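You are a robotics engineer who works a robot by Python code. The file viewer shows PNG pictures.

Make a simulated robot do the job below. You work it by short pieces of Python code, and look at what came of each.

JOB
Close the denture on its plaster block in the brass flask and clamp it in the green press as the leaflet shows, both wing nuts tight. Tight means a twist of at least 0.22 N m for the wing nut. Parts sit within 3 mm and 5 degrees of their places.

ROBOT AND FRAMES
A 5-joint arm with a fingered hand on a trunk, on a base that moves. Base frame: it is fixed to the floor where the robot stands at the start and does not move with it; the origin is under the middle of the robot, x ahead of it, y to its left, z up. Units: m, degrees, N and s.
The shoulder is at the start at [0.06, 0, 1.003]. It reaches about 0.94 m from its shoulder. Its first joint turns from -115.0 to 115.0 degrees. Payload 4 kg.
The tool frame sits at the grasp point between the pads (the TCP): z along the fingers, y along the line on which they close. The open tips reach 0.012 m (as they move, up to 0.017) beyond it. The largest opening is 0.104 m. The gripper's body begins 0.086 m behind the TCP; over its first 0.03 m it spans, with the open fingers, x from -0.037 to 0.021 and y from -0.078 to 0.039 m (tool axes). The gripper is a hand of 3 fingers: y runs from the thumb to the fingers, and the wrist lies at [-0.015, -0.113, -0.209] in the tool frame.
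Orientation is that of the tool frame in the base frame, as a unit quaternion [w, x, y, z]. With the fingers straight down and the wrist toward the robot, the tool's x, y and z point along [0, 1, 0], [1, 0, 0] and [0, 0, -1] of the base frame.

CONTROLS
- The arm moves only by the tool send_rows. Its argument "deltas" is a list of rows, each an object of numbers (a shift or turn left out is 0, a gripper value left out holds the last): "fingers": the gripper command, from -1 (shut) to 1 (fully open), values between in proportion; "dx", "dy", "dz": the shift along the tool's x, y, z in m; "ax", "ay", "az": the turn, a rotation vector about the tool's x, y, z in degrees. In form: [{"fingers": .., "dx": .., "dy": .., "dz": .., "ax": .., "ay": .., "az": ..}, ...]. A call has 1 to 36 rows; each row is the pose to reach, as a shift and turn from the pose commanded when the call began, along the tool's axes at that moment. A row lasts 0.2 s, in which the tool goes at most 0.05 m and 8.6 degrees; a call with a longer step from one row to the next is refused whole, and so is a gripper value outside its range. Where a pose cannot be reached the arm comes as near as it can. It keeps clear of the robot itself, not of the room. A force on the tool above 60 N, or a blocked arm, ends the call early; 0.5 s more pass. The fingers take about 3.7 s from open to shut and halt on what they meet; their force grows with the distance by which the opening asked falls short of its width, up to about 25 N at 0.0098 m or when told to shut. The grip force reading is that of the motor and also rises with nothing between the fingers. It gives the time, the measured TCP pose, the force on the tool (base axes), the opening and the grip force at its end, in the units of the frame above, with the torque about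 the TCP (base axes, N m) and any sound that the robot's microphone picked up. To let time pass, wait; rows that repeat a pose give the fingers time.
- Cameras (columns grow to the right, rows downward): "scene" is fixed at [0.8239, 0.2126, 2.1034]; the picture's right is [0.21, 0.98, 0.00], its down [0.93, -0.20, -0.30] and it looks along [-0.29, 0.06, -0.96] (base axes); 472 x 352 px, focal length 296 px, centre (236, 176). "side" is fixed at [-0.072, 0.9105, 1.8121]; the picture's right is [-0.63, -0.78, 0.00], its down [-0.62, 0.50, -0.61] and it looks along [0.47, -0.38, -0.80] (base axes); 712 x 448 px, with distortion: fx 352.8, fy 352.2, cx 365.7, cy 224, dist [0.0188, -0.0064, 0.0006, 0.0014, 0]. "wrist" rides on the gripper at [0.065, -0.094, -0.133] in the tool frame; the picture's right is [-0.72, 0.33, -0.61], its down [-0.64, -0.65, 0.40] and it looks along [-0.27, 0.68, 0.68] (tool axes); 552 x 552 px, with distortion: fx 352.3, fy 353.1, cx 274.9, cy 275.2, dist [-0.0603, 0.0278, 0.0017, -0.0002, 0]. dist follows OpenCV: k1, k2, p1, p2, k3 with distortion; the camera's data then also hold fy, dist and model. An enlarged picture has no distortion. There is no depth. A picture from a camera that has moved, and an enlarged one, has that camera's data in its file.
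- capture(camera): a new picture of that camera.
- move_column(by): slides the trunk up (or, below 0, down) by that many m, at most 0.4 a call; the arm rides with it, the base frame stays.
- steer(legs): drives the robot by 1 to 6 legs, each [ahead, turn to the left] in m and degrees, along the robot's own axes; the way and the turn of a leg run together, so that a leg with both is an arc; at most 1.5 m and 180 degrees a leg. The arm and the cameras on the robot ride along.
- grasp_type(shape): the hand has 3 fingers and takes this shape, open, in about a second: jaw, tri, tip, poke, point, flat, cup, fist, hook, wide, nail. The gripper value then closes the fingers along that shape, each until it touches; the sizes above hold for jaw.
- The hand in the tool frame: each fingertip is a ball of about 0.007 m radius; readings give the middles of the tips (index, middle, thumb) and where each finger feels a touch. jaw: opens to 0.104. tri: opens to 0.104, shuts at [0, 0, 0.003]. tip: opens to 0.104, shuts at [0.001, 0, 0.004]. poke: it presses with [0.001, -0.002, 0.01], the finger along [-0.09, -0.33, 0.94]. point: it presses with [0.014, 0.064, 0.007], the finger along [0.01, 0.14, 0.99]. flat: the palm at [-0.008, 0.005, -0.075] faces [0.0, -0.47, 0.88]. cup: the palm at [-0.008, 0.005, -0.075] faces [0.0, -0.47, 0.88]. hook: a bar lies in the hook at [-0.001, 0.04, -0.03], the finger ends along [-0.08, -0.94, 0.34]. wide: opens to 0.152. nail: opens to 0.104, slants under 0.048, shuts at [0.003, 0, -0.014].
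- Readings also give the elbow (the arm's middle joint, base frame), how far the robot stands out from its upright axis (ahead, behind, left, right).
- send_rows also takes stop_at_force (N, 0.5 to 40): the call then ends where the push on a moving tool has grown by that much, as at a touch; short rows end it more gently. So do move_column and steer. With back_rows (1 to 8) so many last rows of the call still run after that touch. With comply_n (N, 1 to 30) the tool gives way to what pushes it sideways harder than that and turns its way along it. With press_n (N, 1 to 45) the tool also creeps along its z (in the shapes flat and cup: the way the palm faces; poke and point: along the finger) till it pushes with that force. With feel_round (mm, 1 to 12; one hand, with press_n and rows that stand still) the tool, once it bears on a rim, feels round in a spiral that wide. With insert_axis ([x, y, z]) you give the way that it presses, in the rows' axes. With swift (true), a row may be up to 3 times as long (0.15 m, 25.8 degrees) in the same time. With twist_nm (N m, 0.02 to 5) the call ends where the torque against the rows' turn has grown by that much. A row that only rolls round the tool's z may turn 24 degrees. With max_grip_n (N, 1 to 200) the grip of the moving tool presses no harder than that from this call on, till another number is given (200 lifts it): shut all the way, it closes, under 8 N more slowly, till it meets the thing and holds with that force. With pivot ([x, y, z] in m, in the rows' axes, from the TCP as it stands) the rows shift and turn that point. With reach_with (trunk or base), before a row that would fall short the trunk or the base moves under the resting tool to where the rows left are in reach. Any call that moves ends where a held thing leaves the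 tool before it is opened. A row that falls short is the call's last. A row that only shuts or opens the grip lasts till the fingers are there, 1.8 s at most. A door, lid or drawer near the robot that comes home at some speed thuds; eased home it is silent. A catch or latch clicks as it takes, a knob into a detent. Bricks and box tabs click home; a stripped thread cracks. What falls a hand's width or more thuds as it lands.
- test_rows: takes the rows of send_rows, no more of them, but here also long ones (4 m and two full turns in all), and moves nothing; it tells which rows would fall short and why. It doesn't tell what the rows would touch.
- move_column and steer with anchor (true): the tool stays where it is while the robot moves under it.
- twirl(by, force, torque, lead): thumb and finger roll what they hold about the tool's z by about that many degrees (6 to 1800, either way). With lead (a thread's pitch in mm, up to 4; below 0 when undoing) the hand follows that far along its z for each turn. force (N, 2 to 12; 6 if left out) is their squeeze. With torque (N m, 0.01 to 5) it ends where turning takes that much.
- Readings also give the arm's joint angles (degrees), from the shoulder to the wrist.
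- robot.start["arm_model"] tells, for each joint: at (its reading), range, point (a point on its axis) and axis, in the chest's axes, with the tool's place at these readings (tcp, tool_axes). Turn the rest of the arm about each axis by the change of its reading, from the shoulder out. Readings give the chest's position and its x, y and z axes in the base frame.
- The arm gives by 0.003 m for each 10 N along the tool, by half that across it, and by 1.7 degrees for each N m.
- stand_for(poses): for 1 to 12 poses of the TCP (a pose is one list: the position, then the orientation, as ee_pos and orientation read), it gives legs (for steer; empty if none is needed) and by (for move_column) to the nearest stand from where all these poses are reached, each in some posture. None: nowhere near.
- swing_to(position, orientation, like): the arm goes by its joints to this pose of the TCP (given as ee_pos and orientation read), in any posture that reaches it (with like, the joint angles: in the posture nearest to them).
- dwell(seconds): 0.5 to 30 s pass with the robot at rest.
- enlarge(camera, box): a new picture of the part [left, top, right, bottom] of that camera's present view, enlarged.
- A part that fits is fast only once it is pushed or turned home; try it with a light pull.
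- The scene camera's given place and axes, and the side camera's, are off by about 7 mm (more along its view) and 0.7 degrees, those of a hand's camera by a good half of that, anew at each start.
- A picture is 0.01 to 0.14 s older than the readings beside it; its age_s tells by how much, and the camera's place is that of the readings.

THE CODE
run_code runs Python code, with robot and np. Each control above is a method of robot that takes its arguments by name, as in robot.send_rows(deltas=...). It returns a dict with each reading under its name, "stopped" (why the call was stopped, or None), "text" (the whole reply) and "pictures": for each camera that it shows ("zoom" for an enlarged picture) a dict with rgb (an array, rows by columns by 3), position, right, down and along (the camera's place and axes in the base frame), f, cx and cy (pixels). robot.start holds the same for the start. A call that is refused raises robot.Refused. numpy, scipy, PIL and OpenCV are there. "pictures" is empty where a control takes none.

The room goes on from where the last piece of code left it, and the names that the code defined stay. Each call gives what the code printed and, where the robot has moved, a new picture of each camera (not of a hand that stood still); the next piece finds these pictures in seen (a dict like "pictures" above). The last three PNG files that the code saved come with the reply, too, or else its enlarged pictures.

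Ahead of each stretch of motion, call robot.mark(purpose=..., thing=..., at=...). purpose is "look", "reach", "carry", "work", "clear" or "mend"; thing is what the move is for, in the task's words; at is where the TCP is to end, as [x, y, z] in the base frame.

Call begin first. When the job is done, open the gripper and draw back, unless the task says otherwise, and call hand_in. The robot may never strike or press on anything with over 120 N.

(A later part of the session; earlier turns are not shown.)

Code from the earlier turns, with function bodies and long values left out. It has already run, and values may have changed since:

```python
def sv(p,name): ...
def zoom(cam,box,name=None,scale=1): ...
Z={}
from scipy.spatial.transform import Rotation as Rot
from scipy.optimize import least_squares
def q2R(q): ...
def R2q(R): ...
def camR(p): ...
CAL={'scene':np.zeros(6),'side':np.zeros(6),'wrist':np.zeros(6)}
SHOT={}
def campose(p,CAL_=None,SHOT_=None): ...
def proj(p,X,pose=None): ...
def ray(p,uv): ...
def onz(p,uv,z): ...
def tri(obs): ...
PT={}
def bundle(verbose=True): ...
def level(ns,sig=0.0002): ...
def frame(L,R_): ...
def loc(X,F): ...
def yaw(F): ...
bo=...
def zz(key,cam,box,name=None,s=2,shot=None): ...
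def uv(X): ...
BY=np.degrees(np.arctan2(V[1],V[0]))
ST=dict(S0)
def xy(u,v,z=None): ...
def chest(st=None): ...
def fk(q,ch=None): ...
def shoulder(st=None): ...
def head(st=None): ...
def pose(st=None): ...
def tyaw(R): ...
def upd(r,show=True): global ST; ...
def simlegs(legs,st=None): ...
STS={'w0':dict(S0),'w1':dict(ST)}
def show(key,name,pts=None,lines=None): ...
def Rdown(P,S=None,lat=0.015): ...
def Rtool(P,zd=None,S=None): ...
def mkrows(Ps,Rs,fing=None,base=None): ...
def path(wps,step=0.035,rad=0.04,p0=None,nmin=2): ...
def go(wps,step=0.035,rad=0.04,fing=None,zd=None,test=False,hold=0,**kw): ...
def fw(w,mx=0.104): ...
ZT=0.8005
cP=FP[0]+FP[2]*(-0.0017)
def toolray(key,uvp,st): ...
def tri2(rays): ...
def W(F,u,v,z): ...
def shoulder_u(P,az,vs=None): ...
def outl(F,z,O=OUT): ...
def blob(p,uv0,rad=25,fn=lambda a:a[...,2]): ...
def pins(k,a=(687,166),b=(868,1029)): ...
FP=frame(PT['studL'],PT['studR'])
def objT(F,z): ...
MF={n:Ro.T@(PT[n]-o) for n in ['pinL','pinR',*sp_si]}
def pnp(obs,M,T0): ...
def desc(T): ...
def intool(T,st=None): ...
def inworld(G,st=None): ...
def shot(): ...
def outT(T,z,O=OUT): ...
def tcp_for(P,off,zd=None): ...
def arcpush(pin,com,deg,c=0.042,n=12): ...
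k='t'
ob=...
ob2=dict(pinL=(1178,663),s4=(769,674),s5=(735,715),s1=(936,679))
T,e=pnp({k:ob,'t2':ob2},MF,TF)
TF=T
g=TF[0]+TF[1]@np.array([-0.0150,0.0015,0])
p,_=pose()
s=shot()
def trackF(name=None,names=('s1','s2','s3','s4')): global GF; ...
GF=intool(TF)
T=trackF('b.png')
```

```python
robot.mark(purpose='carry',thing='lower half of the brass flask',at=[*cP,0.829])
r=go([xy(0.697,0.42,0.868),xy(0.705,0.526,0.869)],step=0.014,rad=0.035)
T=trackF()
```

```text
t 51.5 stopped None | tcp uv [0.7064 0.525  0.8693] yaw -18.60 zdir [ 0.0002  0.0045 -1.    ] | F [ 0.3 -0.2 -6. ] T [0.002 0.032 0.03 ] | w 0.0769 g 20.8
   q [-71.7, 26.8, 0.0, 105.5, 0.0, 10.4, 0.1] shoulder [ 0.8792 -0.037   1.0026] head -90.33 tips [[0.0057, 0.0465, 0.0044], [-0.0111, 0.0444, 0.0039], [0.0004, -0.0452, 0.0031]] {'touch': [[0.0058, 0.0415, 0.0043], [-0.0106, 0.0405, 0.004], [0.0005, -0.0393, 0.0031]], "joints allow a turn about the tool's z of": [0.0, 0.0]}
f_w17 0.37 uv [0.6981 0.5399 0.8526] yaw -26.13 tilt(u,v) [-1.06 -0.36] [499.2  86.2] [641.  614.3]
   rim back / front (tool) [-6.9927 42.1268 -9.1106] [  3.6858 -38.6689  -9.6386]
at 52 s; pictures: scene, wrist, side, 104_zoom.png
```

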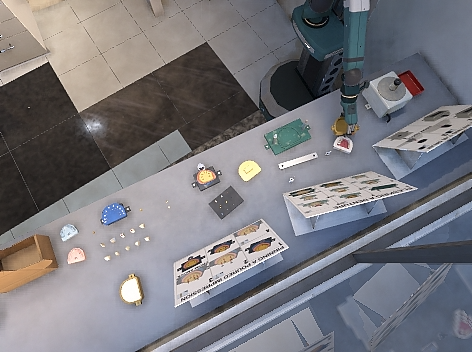

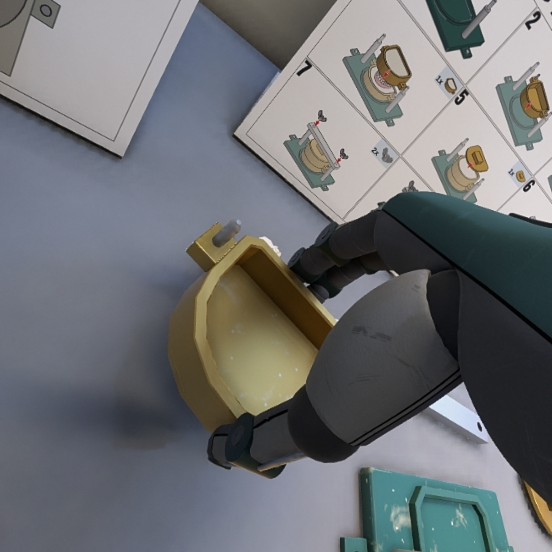

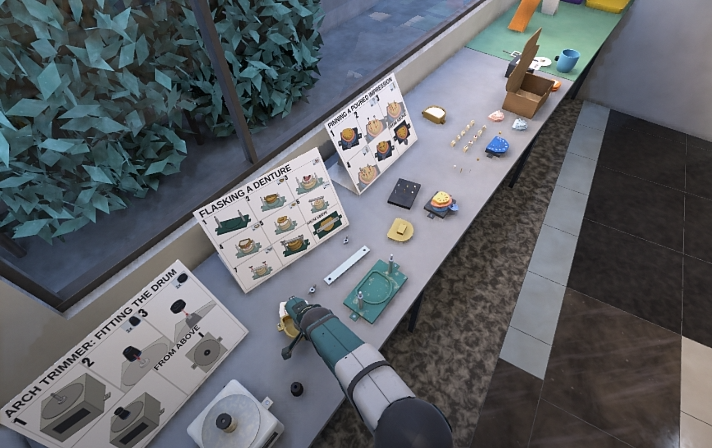

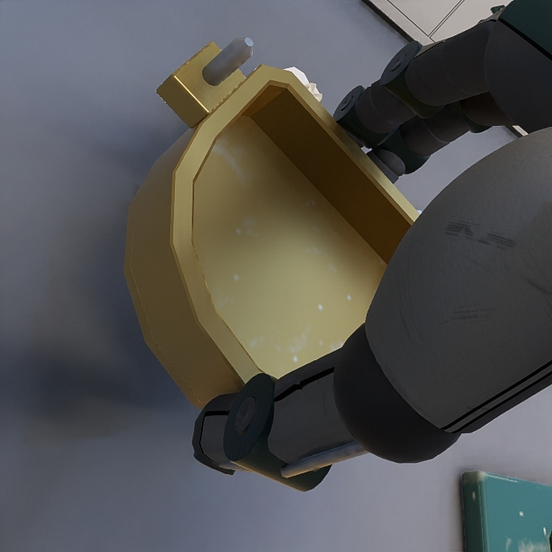

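```python
for k,p in Z.items():
    if p.get('shot') in STS and k.startswith('f_'):
        t,R=pose(STS[p['shot']]); print(k,(R.T@(p['position']-t)*1000).round(1),(R.T@p['along']).round(4),(R.T@p['right']).round(4))
us=shoulder_u(xy(0.4693+0.0018,0.439),7.7); print(us)
r=upd(robot.steer(legs=[[uv(shoulder())[0]-us,0.3]]))
T=trackF()
```

```text
f_w3 [  65.4  -93.4 -132.7] [-0.2681  0.6852  0.6772] [-0.7203  0.3242 -0.6132]
f_w4 [  64.4  -94.7 -131.9] [-0.2692  0.6851  0.6768] [-0.7199  0.3237 -0.614 ]
f_w5 [  66.   -94.9 -132.1] [-0.2691  0.6835  0.6786] [-0.7187  0.3264 -0.6139]
f_w6 [  65.6  -92.8 -133.3] [-0.2692  0.683   0.679 ] [-0.7203  0.3252 -0.6127]
f_w7 [  65.5  -94.9 -133.8] [-0.268   0.6847  0.6778] [-0.719   0.3261 -0.6138]
f_w8 [  65.6  -94.2 -133. ] [-0.2668  0.6844  0.6786] [-0.7211  0.3256 -0.6117]
f_w9 [  66.   -95.2 -133.1] [-0.2666  0.6831  0.6799] [-0.7199  0.3279 -0.6117]
f_w10 [  66.   -95.2 -133.1] [-0.2666  0.6831  0.6799] [-0.7199  0.328  -0.6117]
f_w11 [  65.1  -95.2 -132.8] [-0.267   0.6837  0.6791] [-0.72    0.3269 -0.6122]
f_w12 [  64.9  -95.3 -132.9] [-0.267   0.6839  0.679 ] [-0.7199  0.3269 -0.6123]
f_w15 [  64.8  -91.8 -133.5] [-0.2671  0.6808  0.682 ] [-0.719   0.3304 -0.6114]
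f_w16 [  65.1  -95.6 -132.9] [-0.2684  0.6844  0.6779] [-0.719   0.3261 -0.6137]
f_w17 [  64.9  -93.  -132.4] [-0.2704  0.6847  0.6768] [-0.7185  0.3245 -0.6153]
0.3915996358252392
t 54.4 stopped None | tcp uv [0.2238 0.5265 0.8692] yaw -18.12 zdir [-0.0008  0.0027 -1.    ] | F [-0.   0.5 -5.4] T [0.041 0.041 0.06 ] | w 0.0763 g 21.2
   q [-71.7, 26.8, 0.0, 105.4, 0.0, 10.6, 0.1] shoulder [ 0.3928 -0.0363  1.0041] head -89.92 tips [[0.0053, 0.0466, 0.0043], [-0.0111, 0.0444, 0.0039], [0.0004, -0.0452, 0.0031]] {'touch': [[0.0057, 0.042, 0.0035], [-0.0097, 0.0403, 0.0041], [0.0001, -0.0401, 0.003]]}
f_w18 0.53 uv [0.2163 0.5401 0.8531] yaw -26.59 tilt(u,v) [-1.3   0.33] [503.2  81.8] [640.3 615.3]
   rim back / front (tool) [-7.1609 40.9914 -9.4189] [  4.8467 -39.6058 -10.8877]
at 54 s; pictures: scene, wrist, side, 107_zoom.png
```

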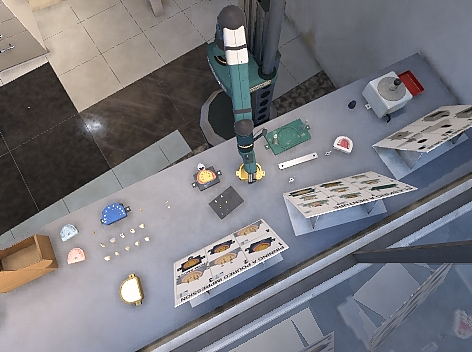

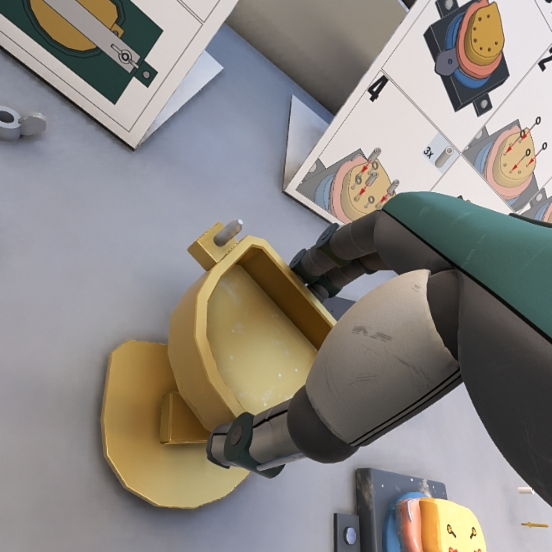

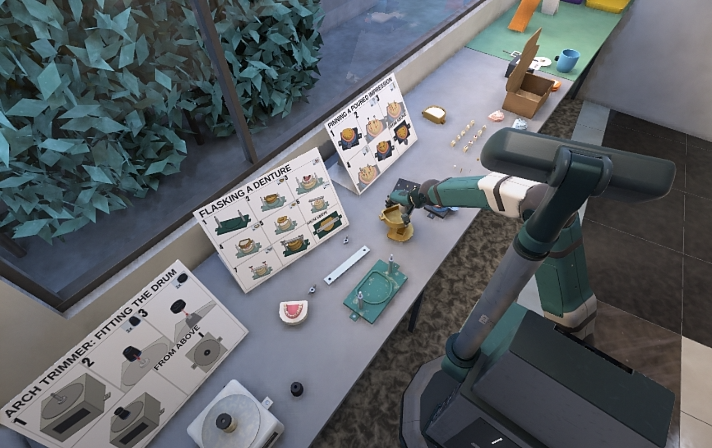

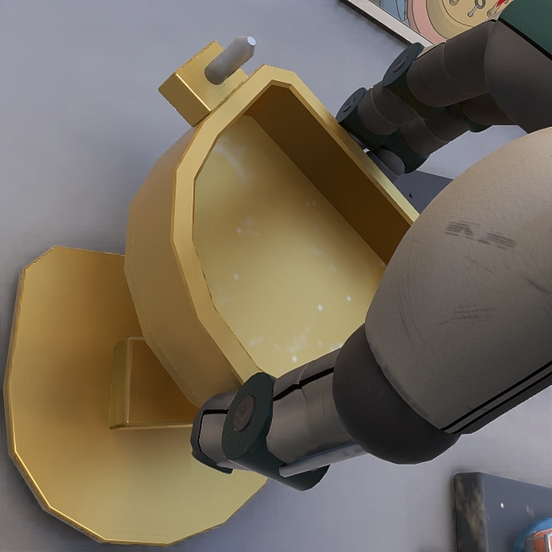

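```python
r=go([xy(0.471,0.527,0.862),xy(0.471,0.439,0.846)],step=0.022,rad=0.05)
T=trackF()
s=shot()
zz('t','wrist',[30,180,400,550],None,2,s); show('t','a.png',{n:PT[n] for n in ['G','I','J','scrL','studL','barL','nutL']})
zz('t2','scene',[262,110,322,155],None,3); show('t2','b.png',{n:T[0]+T[1]@MF[n] for n in MF},[outT(T,0.026)])
zz('t3','side',[335,255,430,315],None,2); show('t3','c.png',{n:T[0]+T[1]@MF[n] for n in MF},[outT(T,0.026)])
```

```text
t 58.2 stopped None | tcp uv [0.4713 0.4395 0.846 ] yaw 7.46 zdir [-0.0003  0.0056 -1.    ] | F [-0.6 -0.2 -6.2] T [ 0.022 -0.046 -0.01 ] | w 0.0757 g 20.8
   q [-97.4, 15.9, 0.0, 127.9, 0.0, -1.1, 0.0] shoulder [ 0.393  -0.0363  1.0041] head -89.93 tips [[0.0051, 0.046, 0.0038], [-0.0111, 0.0444, 0.0039], [0.0004, -0.0452, 0.0031]] {'touch': [[0.006, 0.0414, 0.0046], [-0.0107, 0.0405, 0.0049], [0.0003, -0.0404, 0.0034]], "joints allow a turn about the tool's z of": [0.0, 0.0]}
f_w19 0.41 uv [0.4701 0.4542 0.8302] yaw 0.04 tilt(u,v) [-1.32  0.49] [502.2  87.6] [642.1 616.1]
   rim back / front (tool) [-7.0067 39.9866 -9.7634] [  3.5214 -40.8222 -10.9252]
G [ 25. 334.]; I [467. 158.]; J [346. 332.]; scrL [157. 131.]; barL [709.  31.]; 
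pinL [947. 427.]; pinR [446. 668.]; s1 [713. 529.]; s2 [653. 499.]; s3 [518. 538.]; s4 [567. 610.]; s5 [561. 668.]; s6 [721. 679.]; 
pinL [398. 520.]; pinR [720. 142.]; s1 [561. 519.]; s2 [626. 523.]; s3 [723. 442.]; s4 [650. 398.]; s5 [630. 349.]; s6 [492. 398.];
at 58 s; pictures: scene, wrist, side, a.png, b.png, c.png
```

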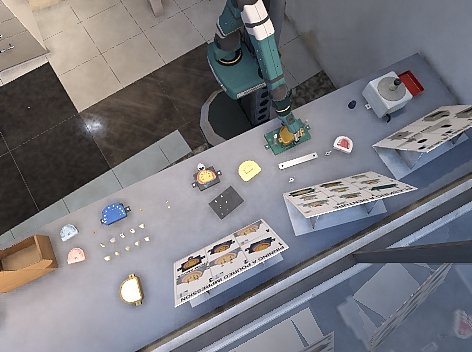

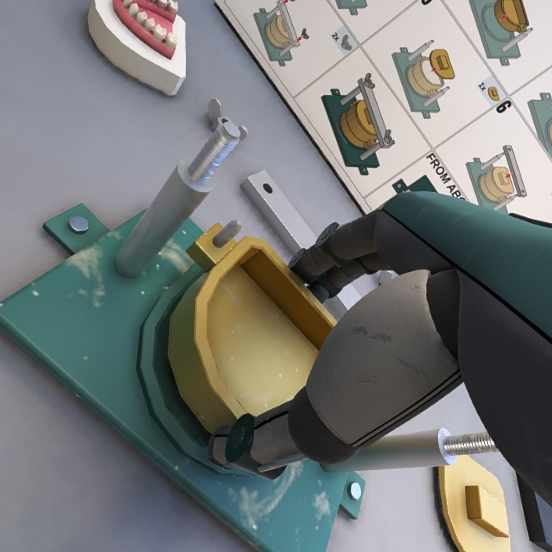

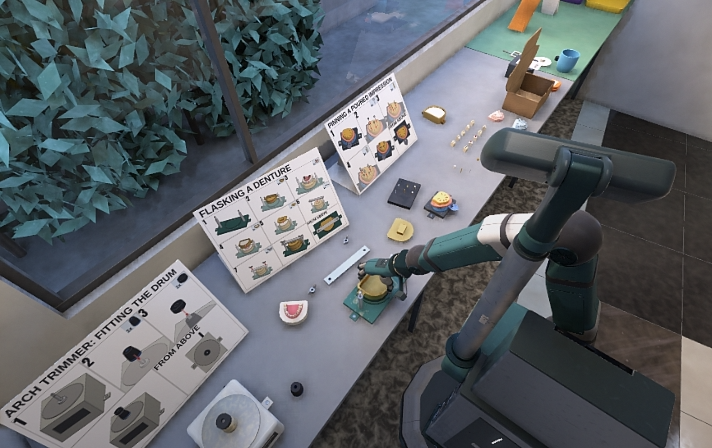

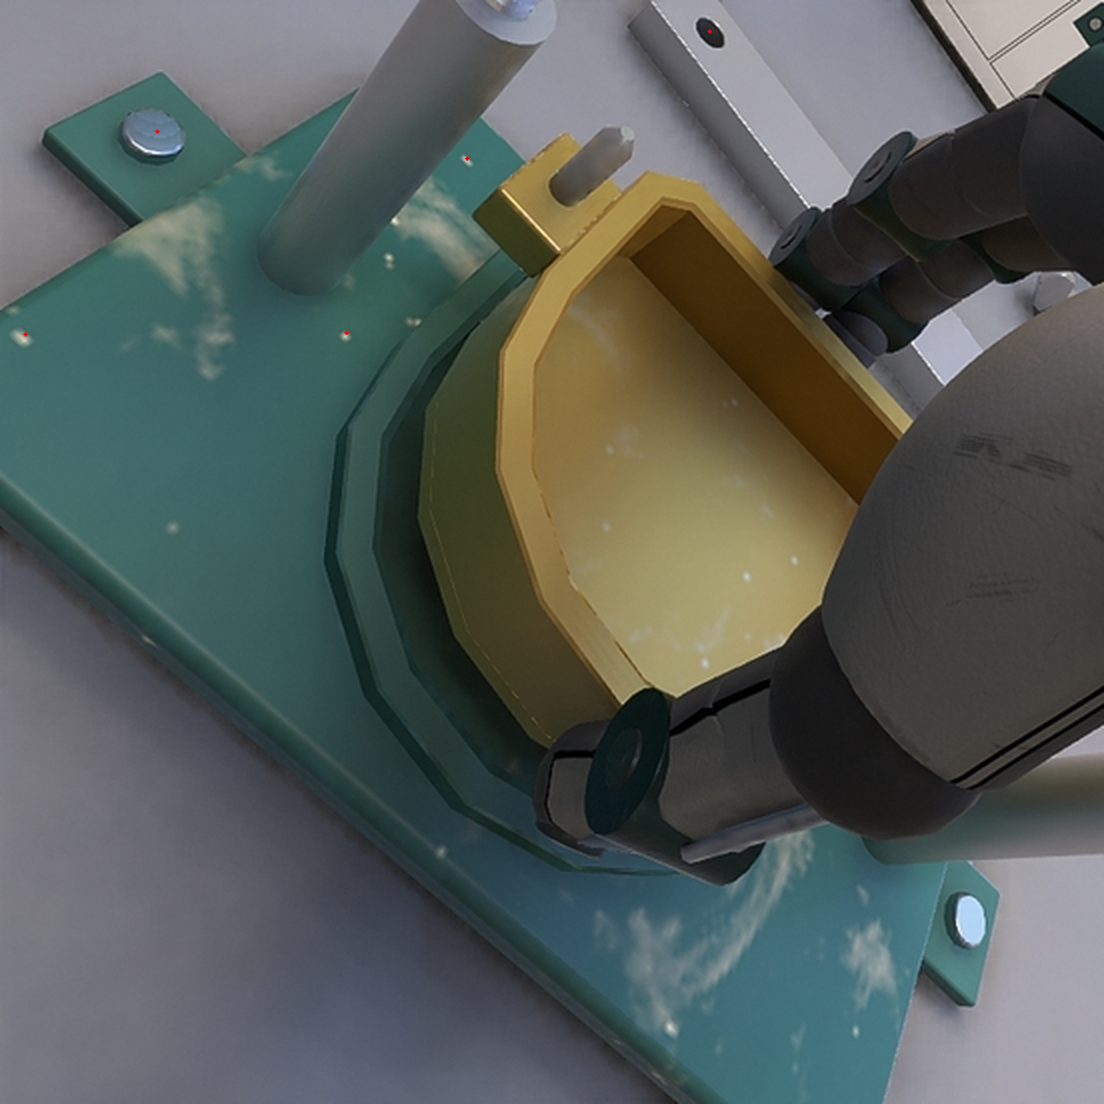

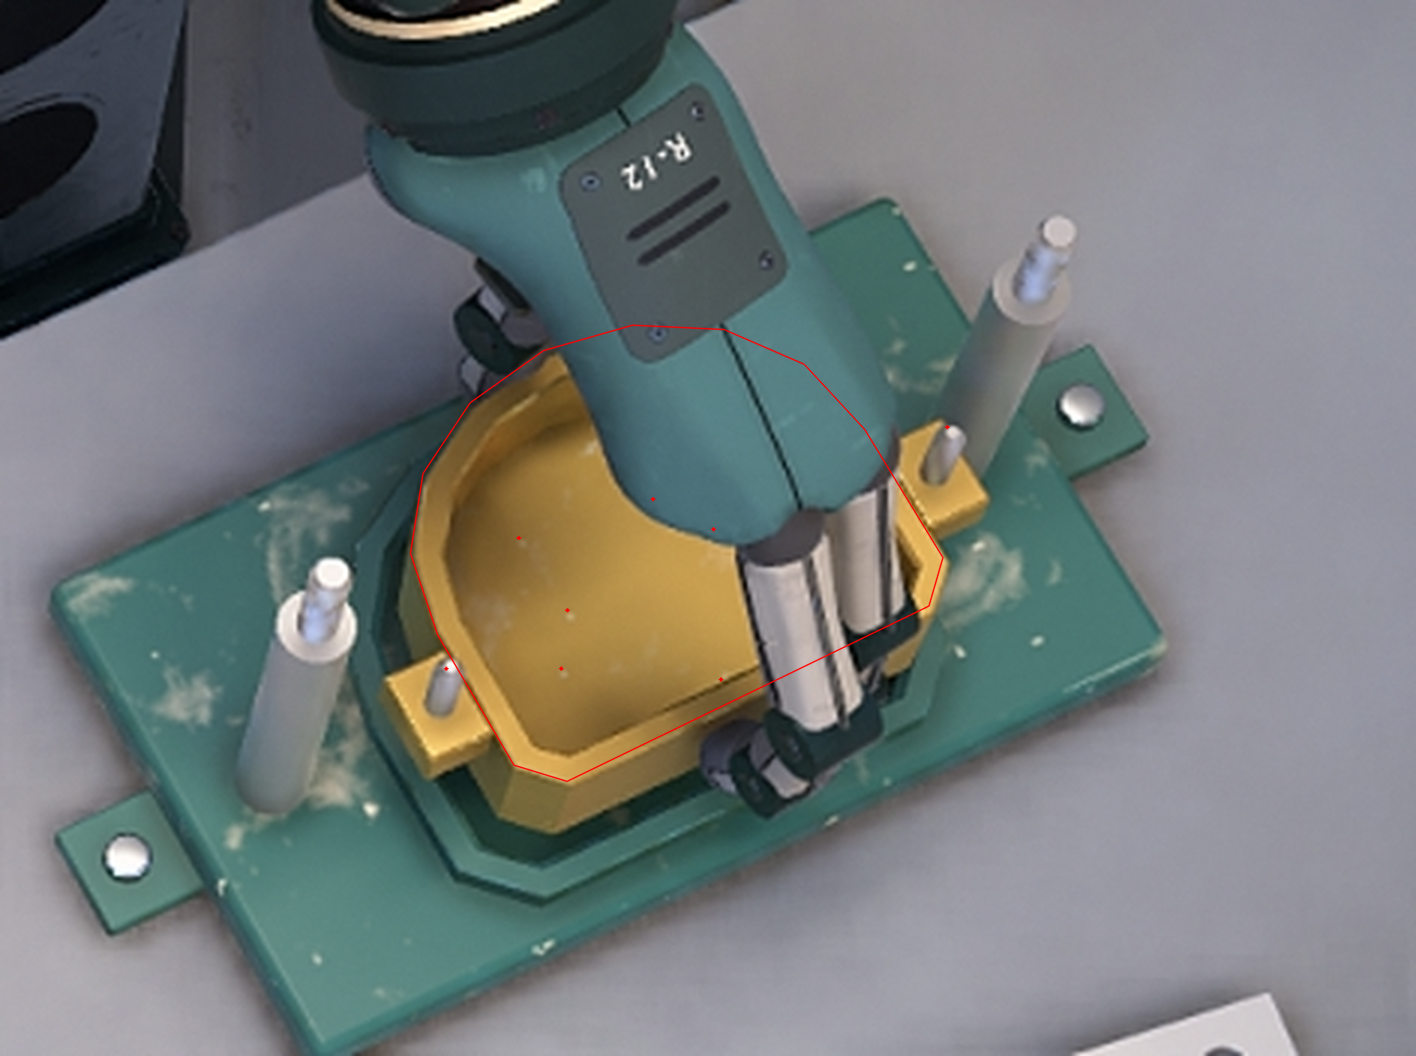

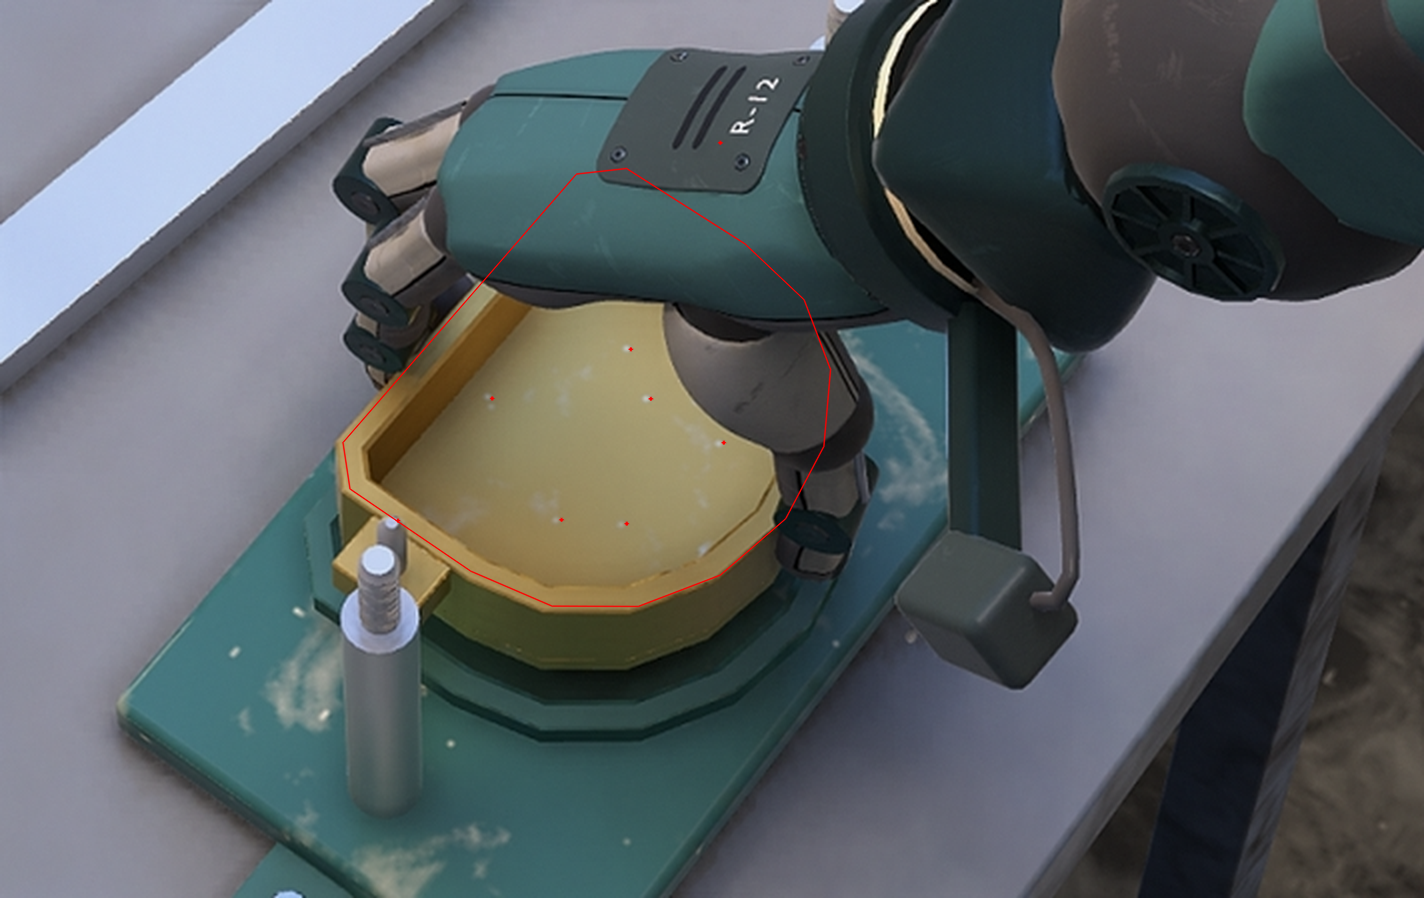

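```python
ob2=dict(pinL=(955,433),pinR=(452,666),s4=(570,615),s5=(563,674))
ob3={n:blob(Z['t3'],q,8) for n,q in dict(s1=(557,520),s2=(622,524),s3=(720,443),s4=(646,399),s5=(627,349),s6=(488,397)).items()}; ob3['pinL']=(391,523)
T,e=pnp({'t2':ob2,'t3':ob3},MF,T); print(e,desc(T))
tgt=np.array([*(FP[0]+FP[2]*0.0135),PT['A'][2]]); d=tgt-T[0]; print(uv(tgt),uv(d))
def rel(ds,fing=None,hold=0,**kw):
    # pure shifts in the base frame; the yaw follows the arm's swing, the lean is kept
    p,R=pose(); R0=Rdown(p); Ps=[p+np.array(d) for d in ds]
    rows=mkrows(Ps,[Rdown(P)@R0.T@R for P in Ps],fing); rows+=[rows[-1]]*hold
    return upd(robot.send_rows(deltas=rows,**kw))
r=rel([[d[0]*f,d[1]*f,-z] for f,z in [(.5,.003),(1,.007),(1,.010),(1,.012),(1,.014),(1,.016),(1,.0175),(1,.019),(1,.020)]],hold=2,stop_at_force=8)
T=trackF('a.png')
zz('t2','scene',[262,110,322,155],None,3); show('t2','b.png',None,[outT((tgt,objT(FP,0)[1]),0.026)])
```

```text
0.8436851737081865 uv [0.4702 0.4553 0.8296] yaw -0.50 tilt(u,v) [-0.32 -0.16]
[0.4693 0.4544 0.8128] [-0.0009 -0.0009 -0.0168]
t 60.7 stopped stopped in row 10: the force on the tool changed by as much as was asked; the commanded pose now lies on the row's line, as far along as the tool got | tcp uv [0.4709 0.4386 0.8291] yaw 7.46 zdir [-0.0003  0.0056 -1.    ] | F [-0.5 -0.2 -4.5] T [ 0.015 -0.017 -0.03 ] | w 0.0752 g 21.1
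   q [-97.3, 18.2, 0.0, 128.4, 0.0, -3.8, -0.1] shoulder [ 0.3931 -0.0365  1.0041] head -89.93 tips [[0.0051, 0.046, 0.0038], [-0.0111, 0.0438, 0.0043], [0.0004, -0.0452, 0.0031]] {'touch': [[0.0059, 0.0425, 0.0033], [-0.0093, 0.0402, 0.0054], [0.0005, -0.0416, 0.0033]], "joints allow a turn about the tool's z of": [0.0, 0.0], 'stopped in row 10': "the force on the tool changed by as much as was asked; the commanded pose now lies on the row's line, as far along as the tool got"}
f_w21 1.11 uv [0.4683 0.4519 0.8129] yaw -0.64 tilt(u,v) [0.65 1.36] [489.   81.8] [643.  617.1]
   rim back / front (tool) [-7.703  38.9465 -8.9573] [  3.7801 -41.7052 -11.343 ]
pinL [489.  82.]; pinR [1043.  674.]; s1 [475. 464.]; s2 [472. 557.]; s3 [594. 721.]; s4 [643. 617.]; s5 [700. 597.]; s6 [624. 409.];
at 61 s; pictures: scene, wrist, side, a.png, b.png
```

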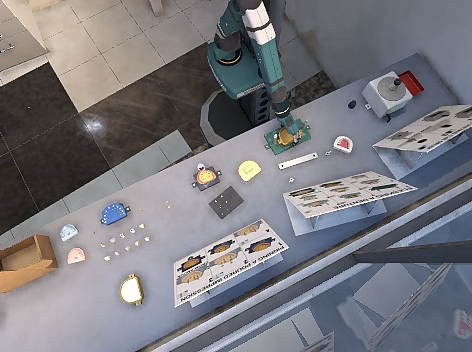

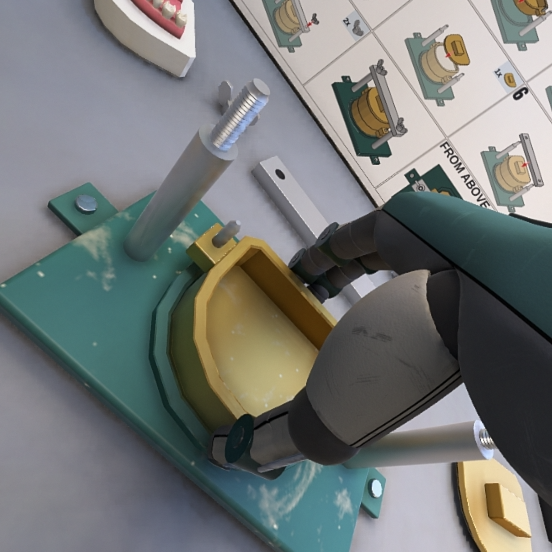

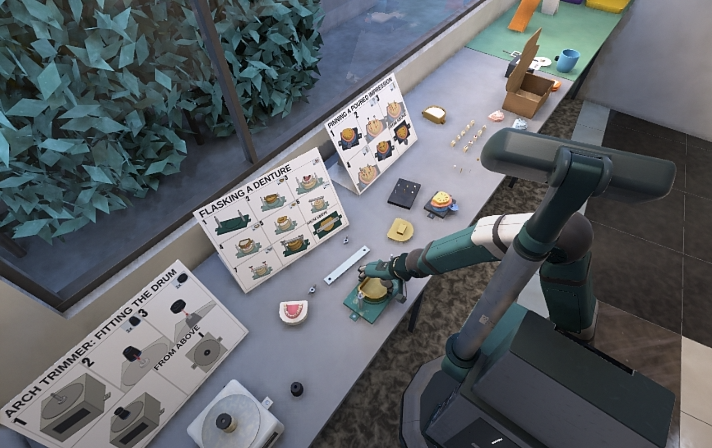

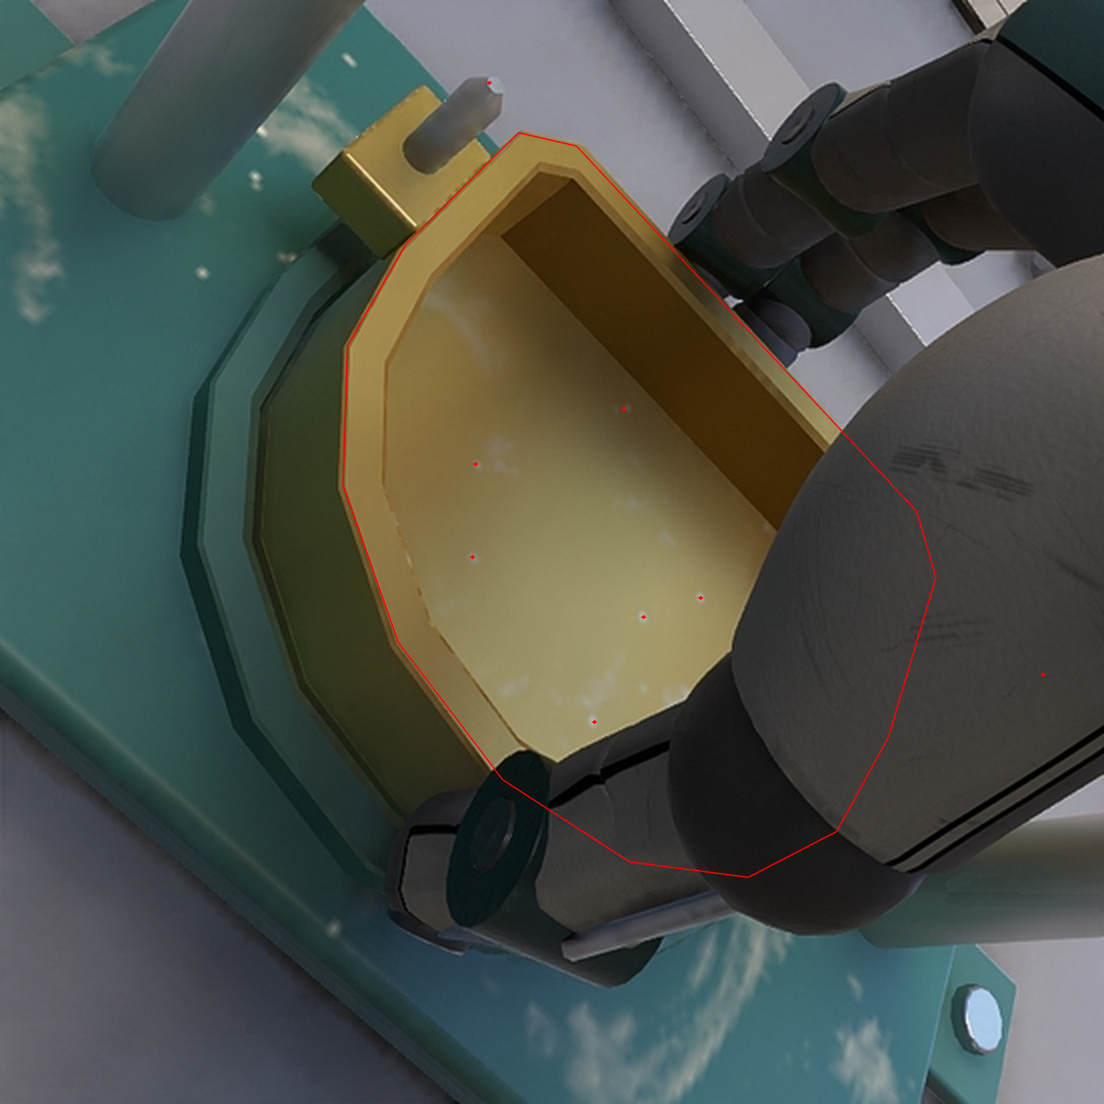

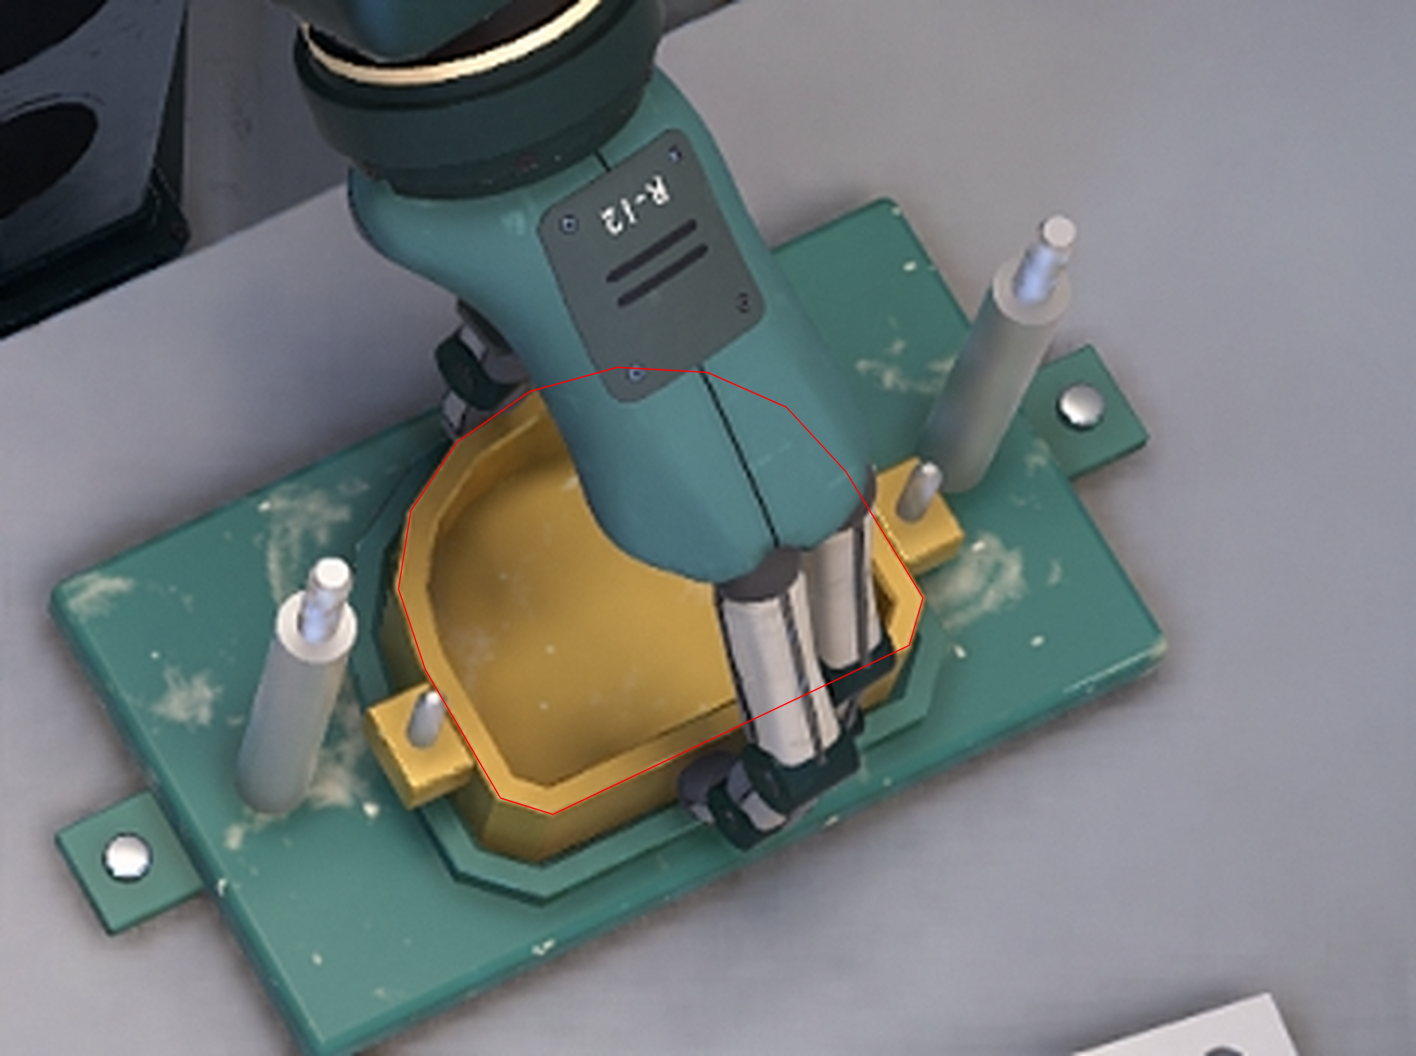

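```python
zb=np.mean([PT[n][2] for n in ['b1','b2','b3','b4']])
BP=np.array([onz(Z['fl_si'],np.array(q)+.5,zb) for q in bo])
BOUT=[(37.4,0),(41.4,-4),(41.3,-31.7),(38.3,-46.3),(29.6,-57.8),(16.1,-65.7),(0,-68.6)]
BOUT=BOUT+[(-a,b) for a,b in BOUT[-2::-1]]; BOUT=np.array(BOUT+BOUT[:1])
def Tplanar(x,z):
    return np.array([x[0],x[1],z]),Rot.from_rotvec([0,0,x[2]]).as_matrix()
s=least_squares(lambda x:(outT(Tplanar(x,ZT),0,BOUT[-2::-1])-BP)[:,:2].ravel(),[0.43,0.78,-0.6]); TB=Tplanar(s.x,ZT); print(desc(TB),np.abs(s.fun).max(),zb)
gB=TB[0]+TB[1]@np.array([-0.0293,0.0045,0]); azB=np.degrees(s.x[2])-BY+55
usB=shoulder_u(gB,azB); print(uv(gB),azB,usB)
du=usB-uv(shoulder())[0]
p,_=pose(); e=xy(uv(gB)[0]-du,uv(gB)[1],0.872)
robot.mark(purpose='clear',thing='lower half of the brass flask',at=e.tolist())
r=upd(robot.send_rows(deltas=[dict(fingers=fw(0.106,0.152))]))
r=go([p+[0,0,0.046],e],step=0.03,rad=0.02)
robot.mark(purpose='reach',thing='denture on its plaster block',at=[*gB[:2],0.82])
r=upd(robot.steer(legs=[[-du,0]]))
s=shot()
zz('t','wrist',[60,200,400,540],None,2,s); show('t','a.png',None,[outT(TB,0.02,BOUT)])
zz('t2','scene',[262,110,322,155],None,3); show('t2','b.png',None,[outT((tgt,objT(FP,0)[1]),0.026)])
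```

```text
uv [0.6572 0.613  0.8005] yaw -49.60 tilt(u,v) [0. 0.] 0.0002850215484653251 0.8210897446132424
[0.6824 0.5975 0.8005] 5.400696139490854 0.6073975458907609
t 62.1 stopped None | tcp uv [0.471  0.4388 0.8288] yaw 7.46 zdir [ 0.001   0.0071 -1.    ] | F [ 0.1 -1.3 -0.3] T [-0.032  0.002  0.   ] | w 0.0968 g 0.0
   q [-97.3, 18.2, 0.0, 128.4, 0.0, -4.0, -0.1] shoulder [ 0.393  -0.0367  1.0041] head -89.93 tips [[0.006, 0.0568, 0.0026], [-0.0116, 0.0601, 0.0037], [-0.0002, -0.0598, 0.0014]] {'mean force': [-0.02, -0.03, -0.64], "joints allow a turn about the tool's z of": [0.0, 0.0]}
t 64.4 stopped None | tcp uv [0.4672 0.5981 0.8724] yaw 5.65 zdir [-0.0039 -0.0045 -1.    ] | F [-0.3  0.3 -0.3] T [-0.005  0.019  0.03 ] | w 0.0965 g 0.1
   q [-95.2, 33.9, 0.0, 92.7, 0.0, 16.7, -0.4] shoulder [ 0.3931 -0.0365  1.0041] head -89.93 tips [[0.006, 0.0568, 0.0026], [-0.0116, 0.0601, 0.0037], [-0.0002, -0.0598, 0.0014]] {"joints allow a turn about the tool's z of": [0.0, 0.0]}
t 66.3 stopped None | tcp uv [0.6787 0.5974 0.8719] yaw 5.65 zdir [-0.0054 -0.0032 -1.    ] | F [0.3 1.  0. ] T [-0.012  0.007 -0.01 ] | w 0.0968 g 0.1
   q [-95.2, 33.8, 0.0, 92.9, 0.0, 16.4, -0.4] shoulder [ 0.6064 -0.0373  1.0034] head -89.93 tips [[0.0054, 0.0585, 0.0031], [-0.0116, 0.0601, 0.0037], [-0.0002, -0.0598, 0.0014]] {}
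at 67 s; pictures: scene, wrist, side, a.png, b.png
```

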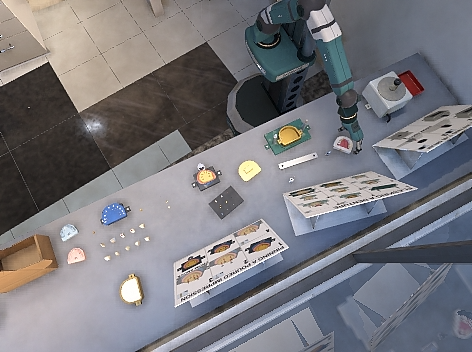

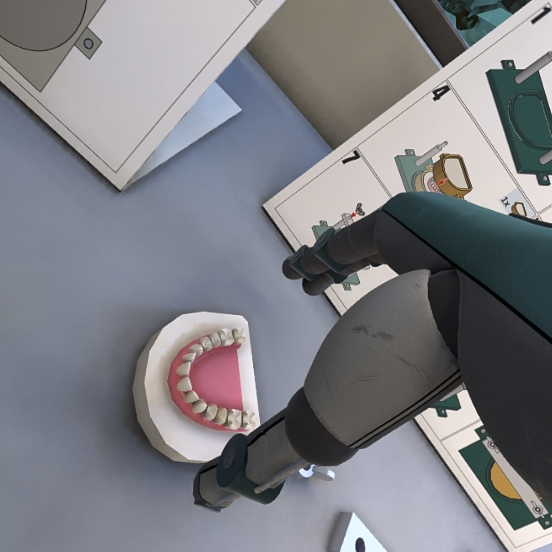

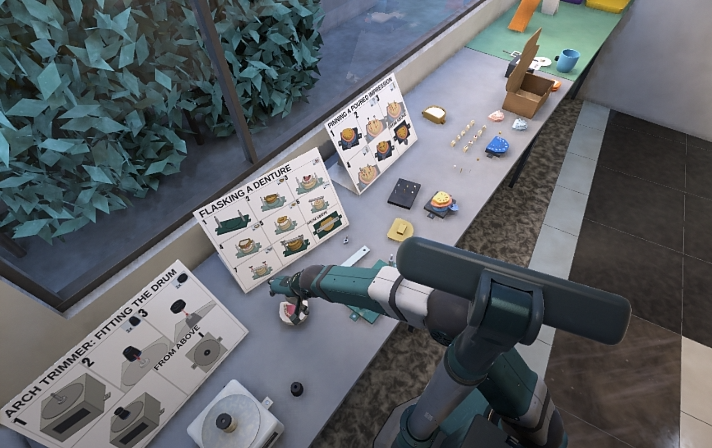

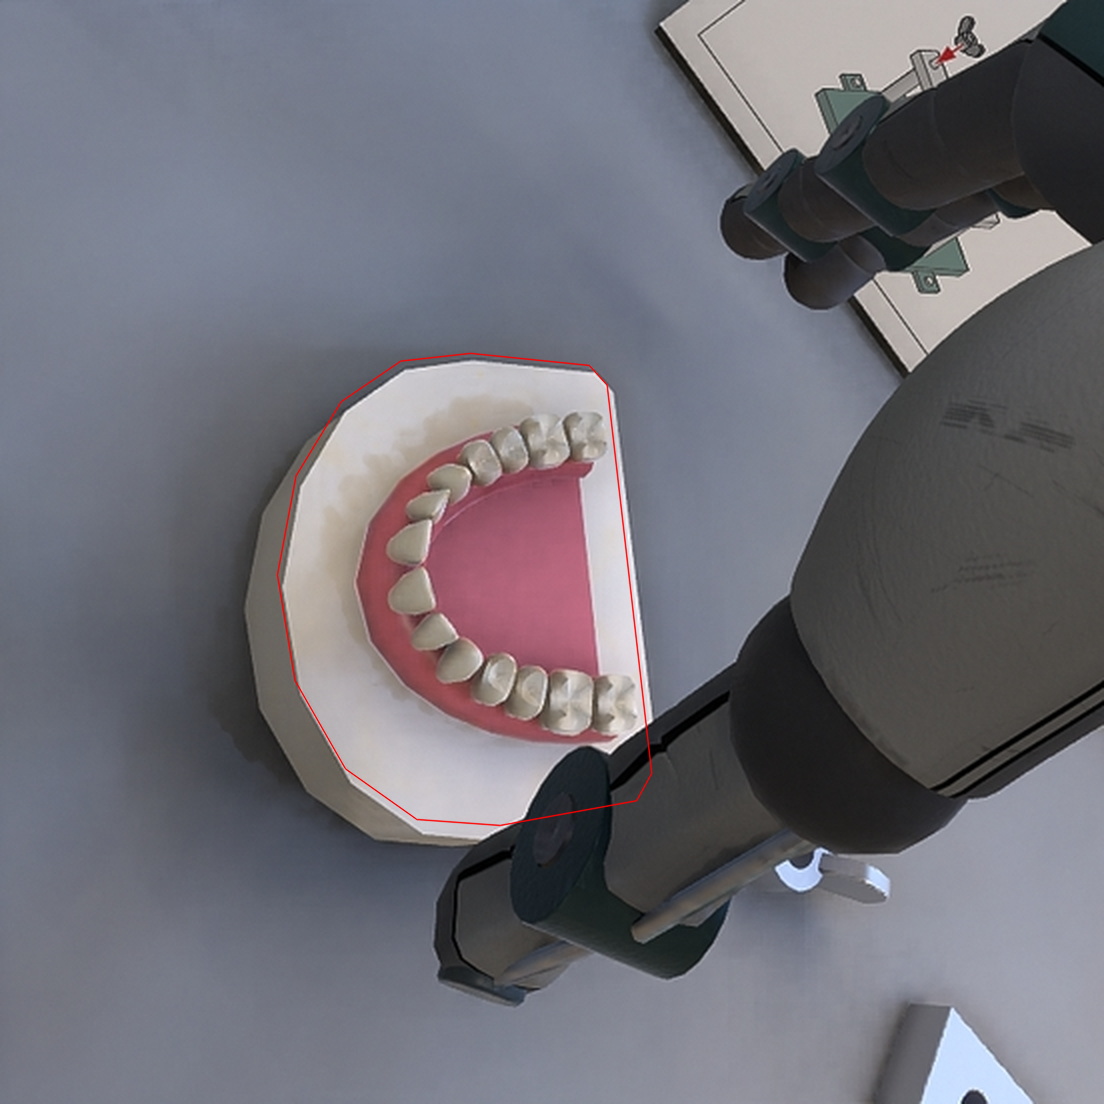

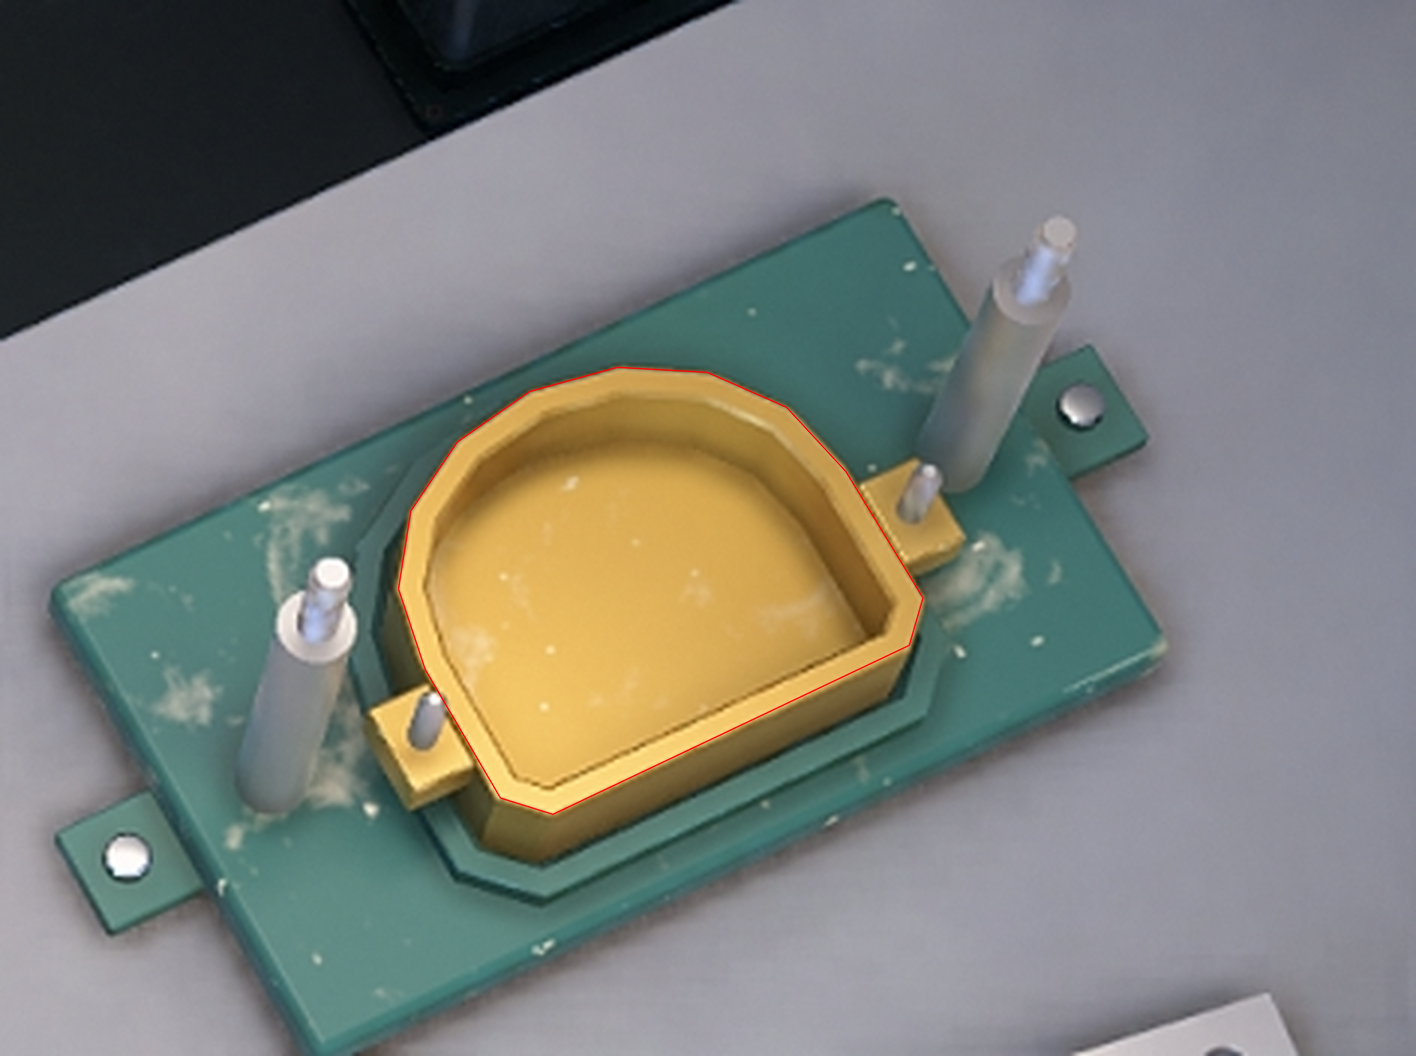

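```python
# mean hand-eye transform
ts=[];Rs_=[];done=set()
for k,p in Z.items():
    if p.get('shot') in STS and p['shot'] not in done and p['cam']=='wrist':
        done.add(p['shot']); t,R=pose(STS[p['shot']]); ts.append(R.T@(p['position']-t)); Rs_.append(R.T@camR(p))
HE0=(np.mean(ts,0),Rot.from_matrix(np.array(Rs_)).mean().as_matrix()); print(len(ts),HE0[0])
def HE(): return HE0[0]+HE0[1]@CAL['wrist'][:3],HE0[1]@Rot.from_rotvec(CAL['wrist'][3:]).as_matrix()
def camof(P):
    h=HE(); return P[0]+P[1]@h[0],P[1]@h[1]
def vispose(obs,apply=True):
    # obs: list of (key, X, px) of fixed, known points -> tool pose; readings act as prior
    p,R=pose(); k0=obs[0][0]; tc,Rc=campose(Z[k0],CAL,{}); h=HE(); R2=Rc@h[1].T; p2=tc-R2@h[0]
    def un(x): return p+x[:3],Rot.from_rotvec(x[3:]).as_matrix()@R
    def res(x):
        P=un(x); c=camof(P)
        return np.concatenate([(proj(Z[k],X,c)[0]-np.array(q))/1.5 for k,X,q in obs]+[x[:3]/.001,x[3:]/.003,(P[0]-p2)/.001,Rot.from_matrix(P[1]@R2.T).as_rotvec()/.003])
    s=least_squares(res,np.zeros(6),x_scale=.001,loss='soft_l1',f_scale=2); P=un(s.x)
    print('vis tcp',uv(P[0]),'yaw %.2f'%tyaw(P[1]),'zdir',uv(P[1][:,2]),'rms %.2f'%(1.5*np.sqrt((s.fun[:-12]**2).mean())))
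    if apply:
        ST['ee_pos']=P[0].tolist(); ST['orientation']=R2q(P[1]); c=camof(P); R0=camR(Z[k0])
        SHOT[Z[k0]['shot']]=np.r_[R0.T@(c[0]-Z[k0]['position']),Rot.from_matrix(R0.T@c[1]).as_rotvec()]-CAL['wrist']
    return P
Bv=outT(TB,zb-ZT,BOUT)
px={0:(613,391),1:(594,372),2:(475,360),3:(406,370),4:(345,411),5:(300,486),6:(283,588),7:(301,696),8:(351,783),9:(423,834)}
P=vispose([('t',Bv[i],q) for i,q in px.items()])
g=np.array([*gB[:2],zb-0.0045+0.0035])
r=go([g+[0,0,0.02],g],step=0.015,rad=0.01,fing=fw(0.102,0.152))
s=shot()
zz('t','wrist',[100,200,410,510],None,2,s); show('t','a.png',None,[Bv])
zz('t2','scene',[315,120,375,165],'b.png',3)
```

```text
20 [ 0.0652 -0.0943 -0.1329]
vis tcp [0.6802 0.5982 0.872 ] yaw 5.49 zdir [-0.0047 -0.0026 -1.    ] rms 0.81
t 70.7 stopped None | tcp uv [0.6813 0.5975 0.8199] yaw 5.65 zdir [-0.0026 -0.003  -1.    ] | F [-0.6 -0.5  1.3] T [ 0.    -0.041 -0.01 ] | w 0.1029 g 0.0
   q [-95.5, 38.7, 0.0, 94.3, 0.0, 10.2, -0.2] shoulder [ 0.6059 -0.0373  1.0034] head -89.93 tips [[0.0065, 0.056, 0.0041], [-0.0108, 0.0593, 0.0036], [0.0004, -0.0594, 0.0018]] {"joints allow a turn about the tool's z of": [0.0, 0.0]}
at 71 s; pictures: scene, wrist, side, a.png, b.png
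```

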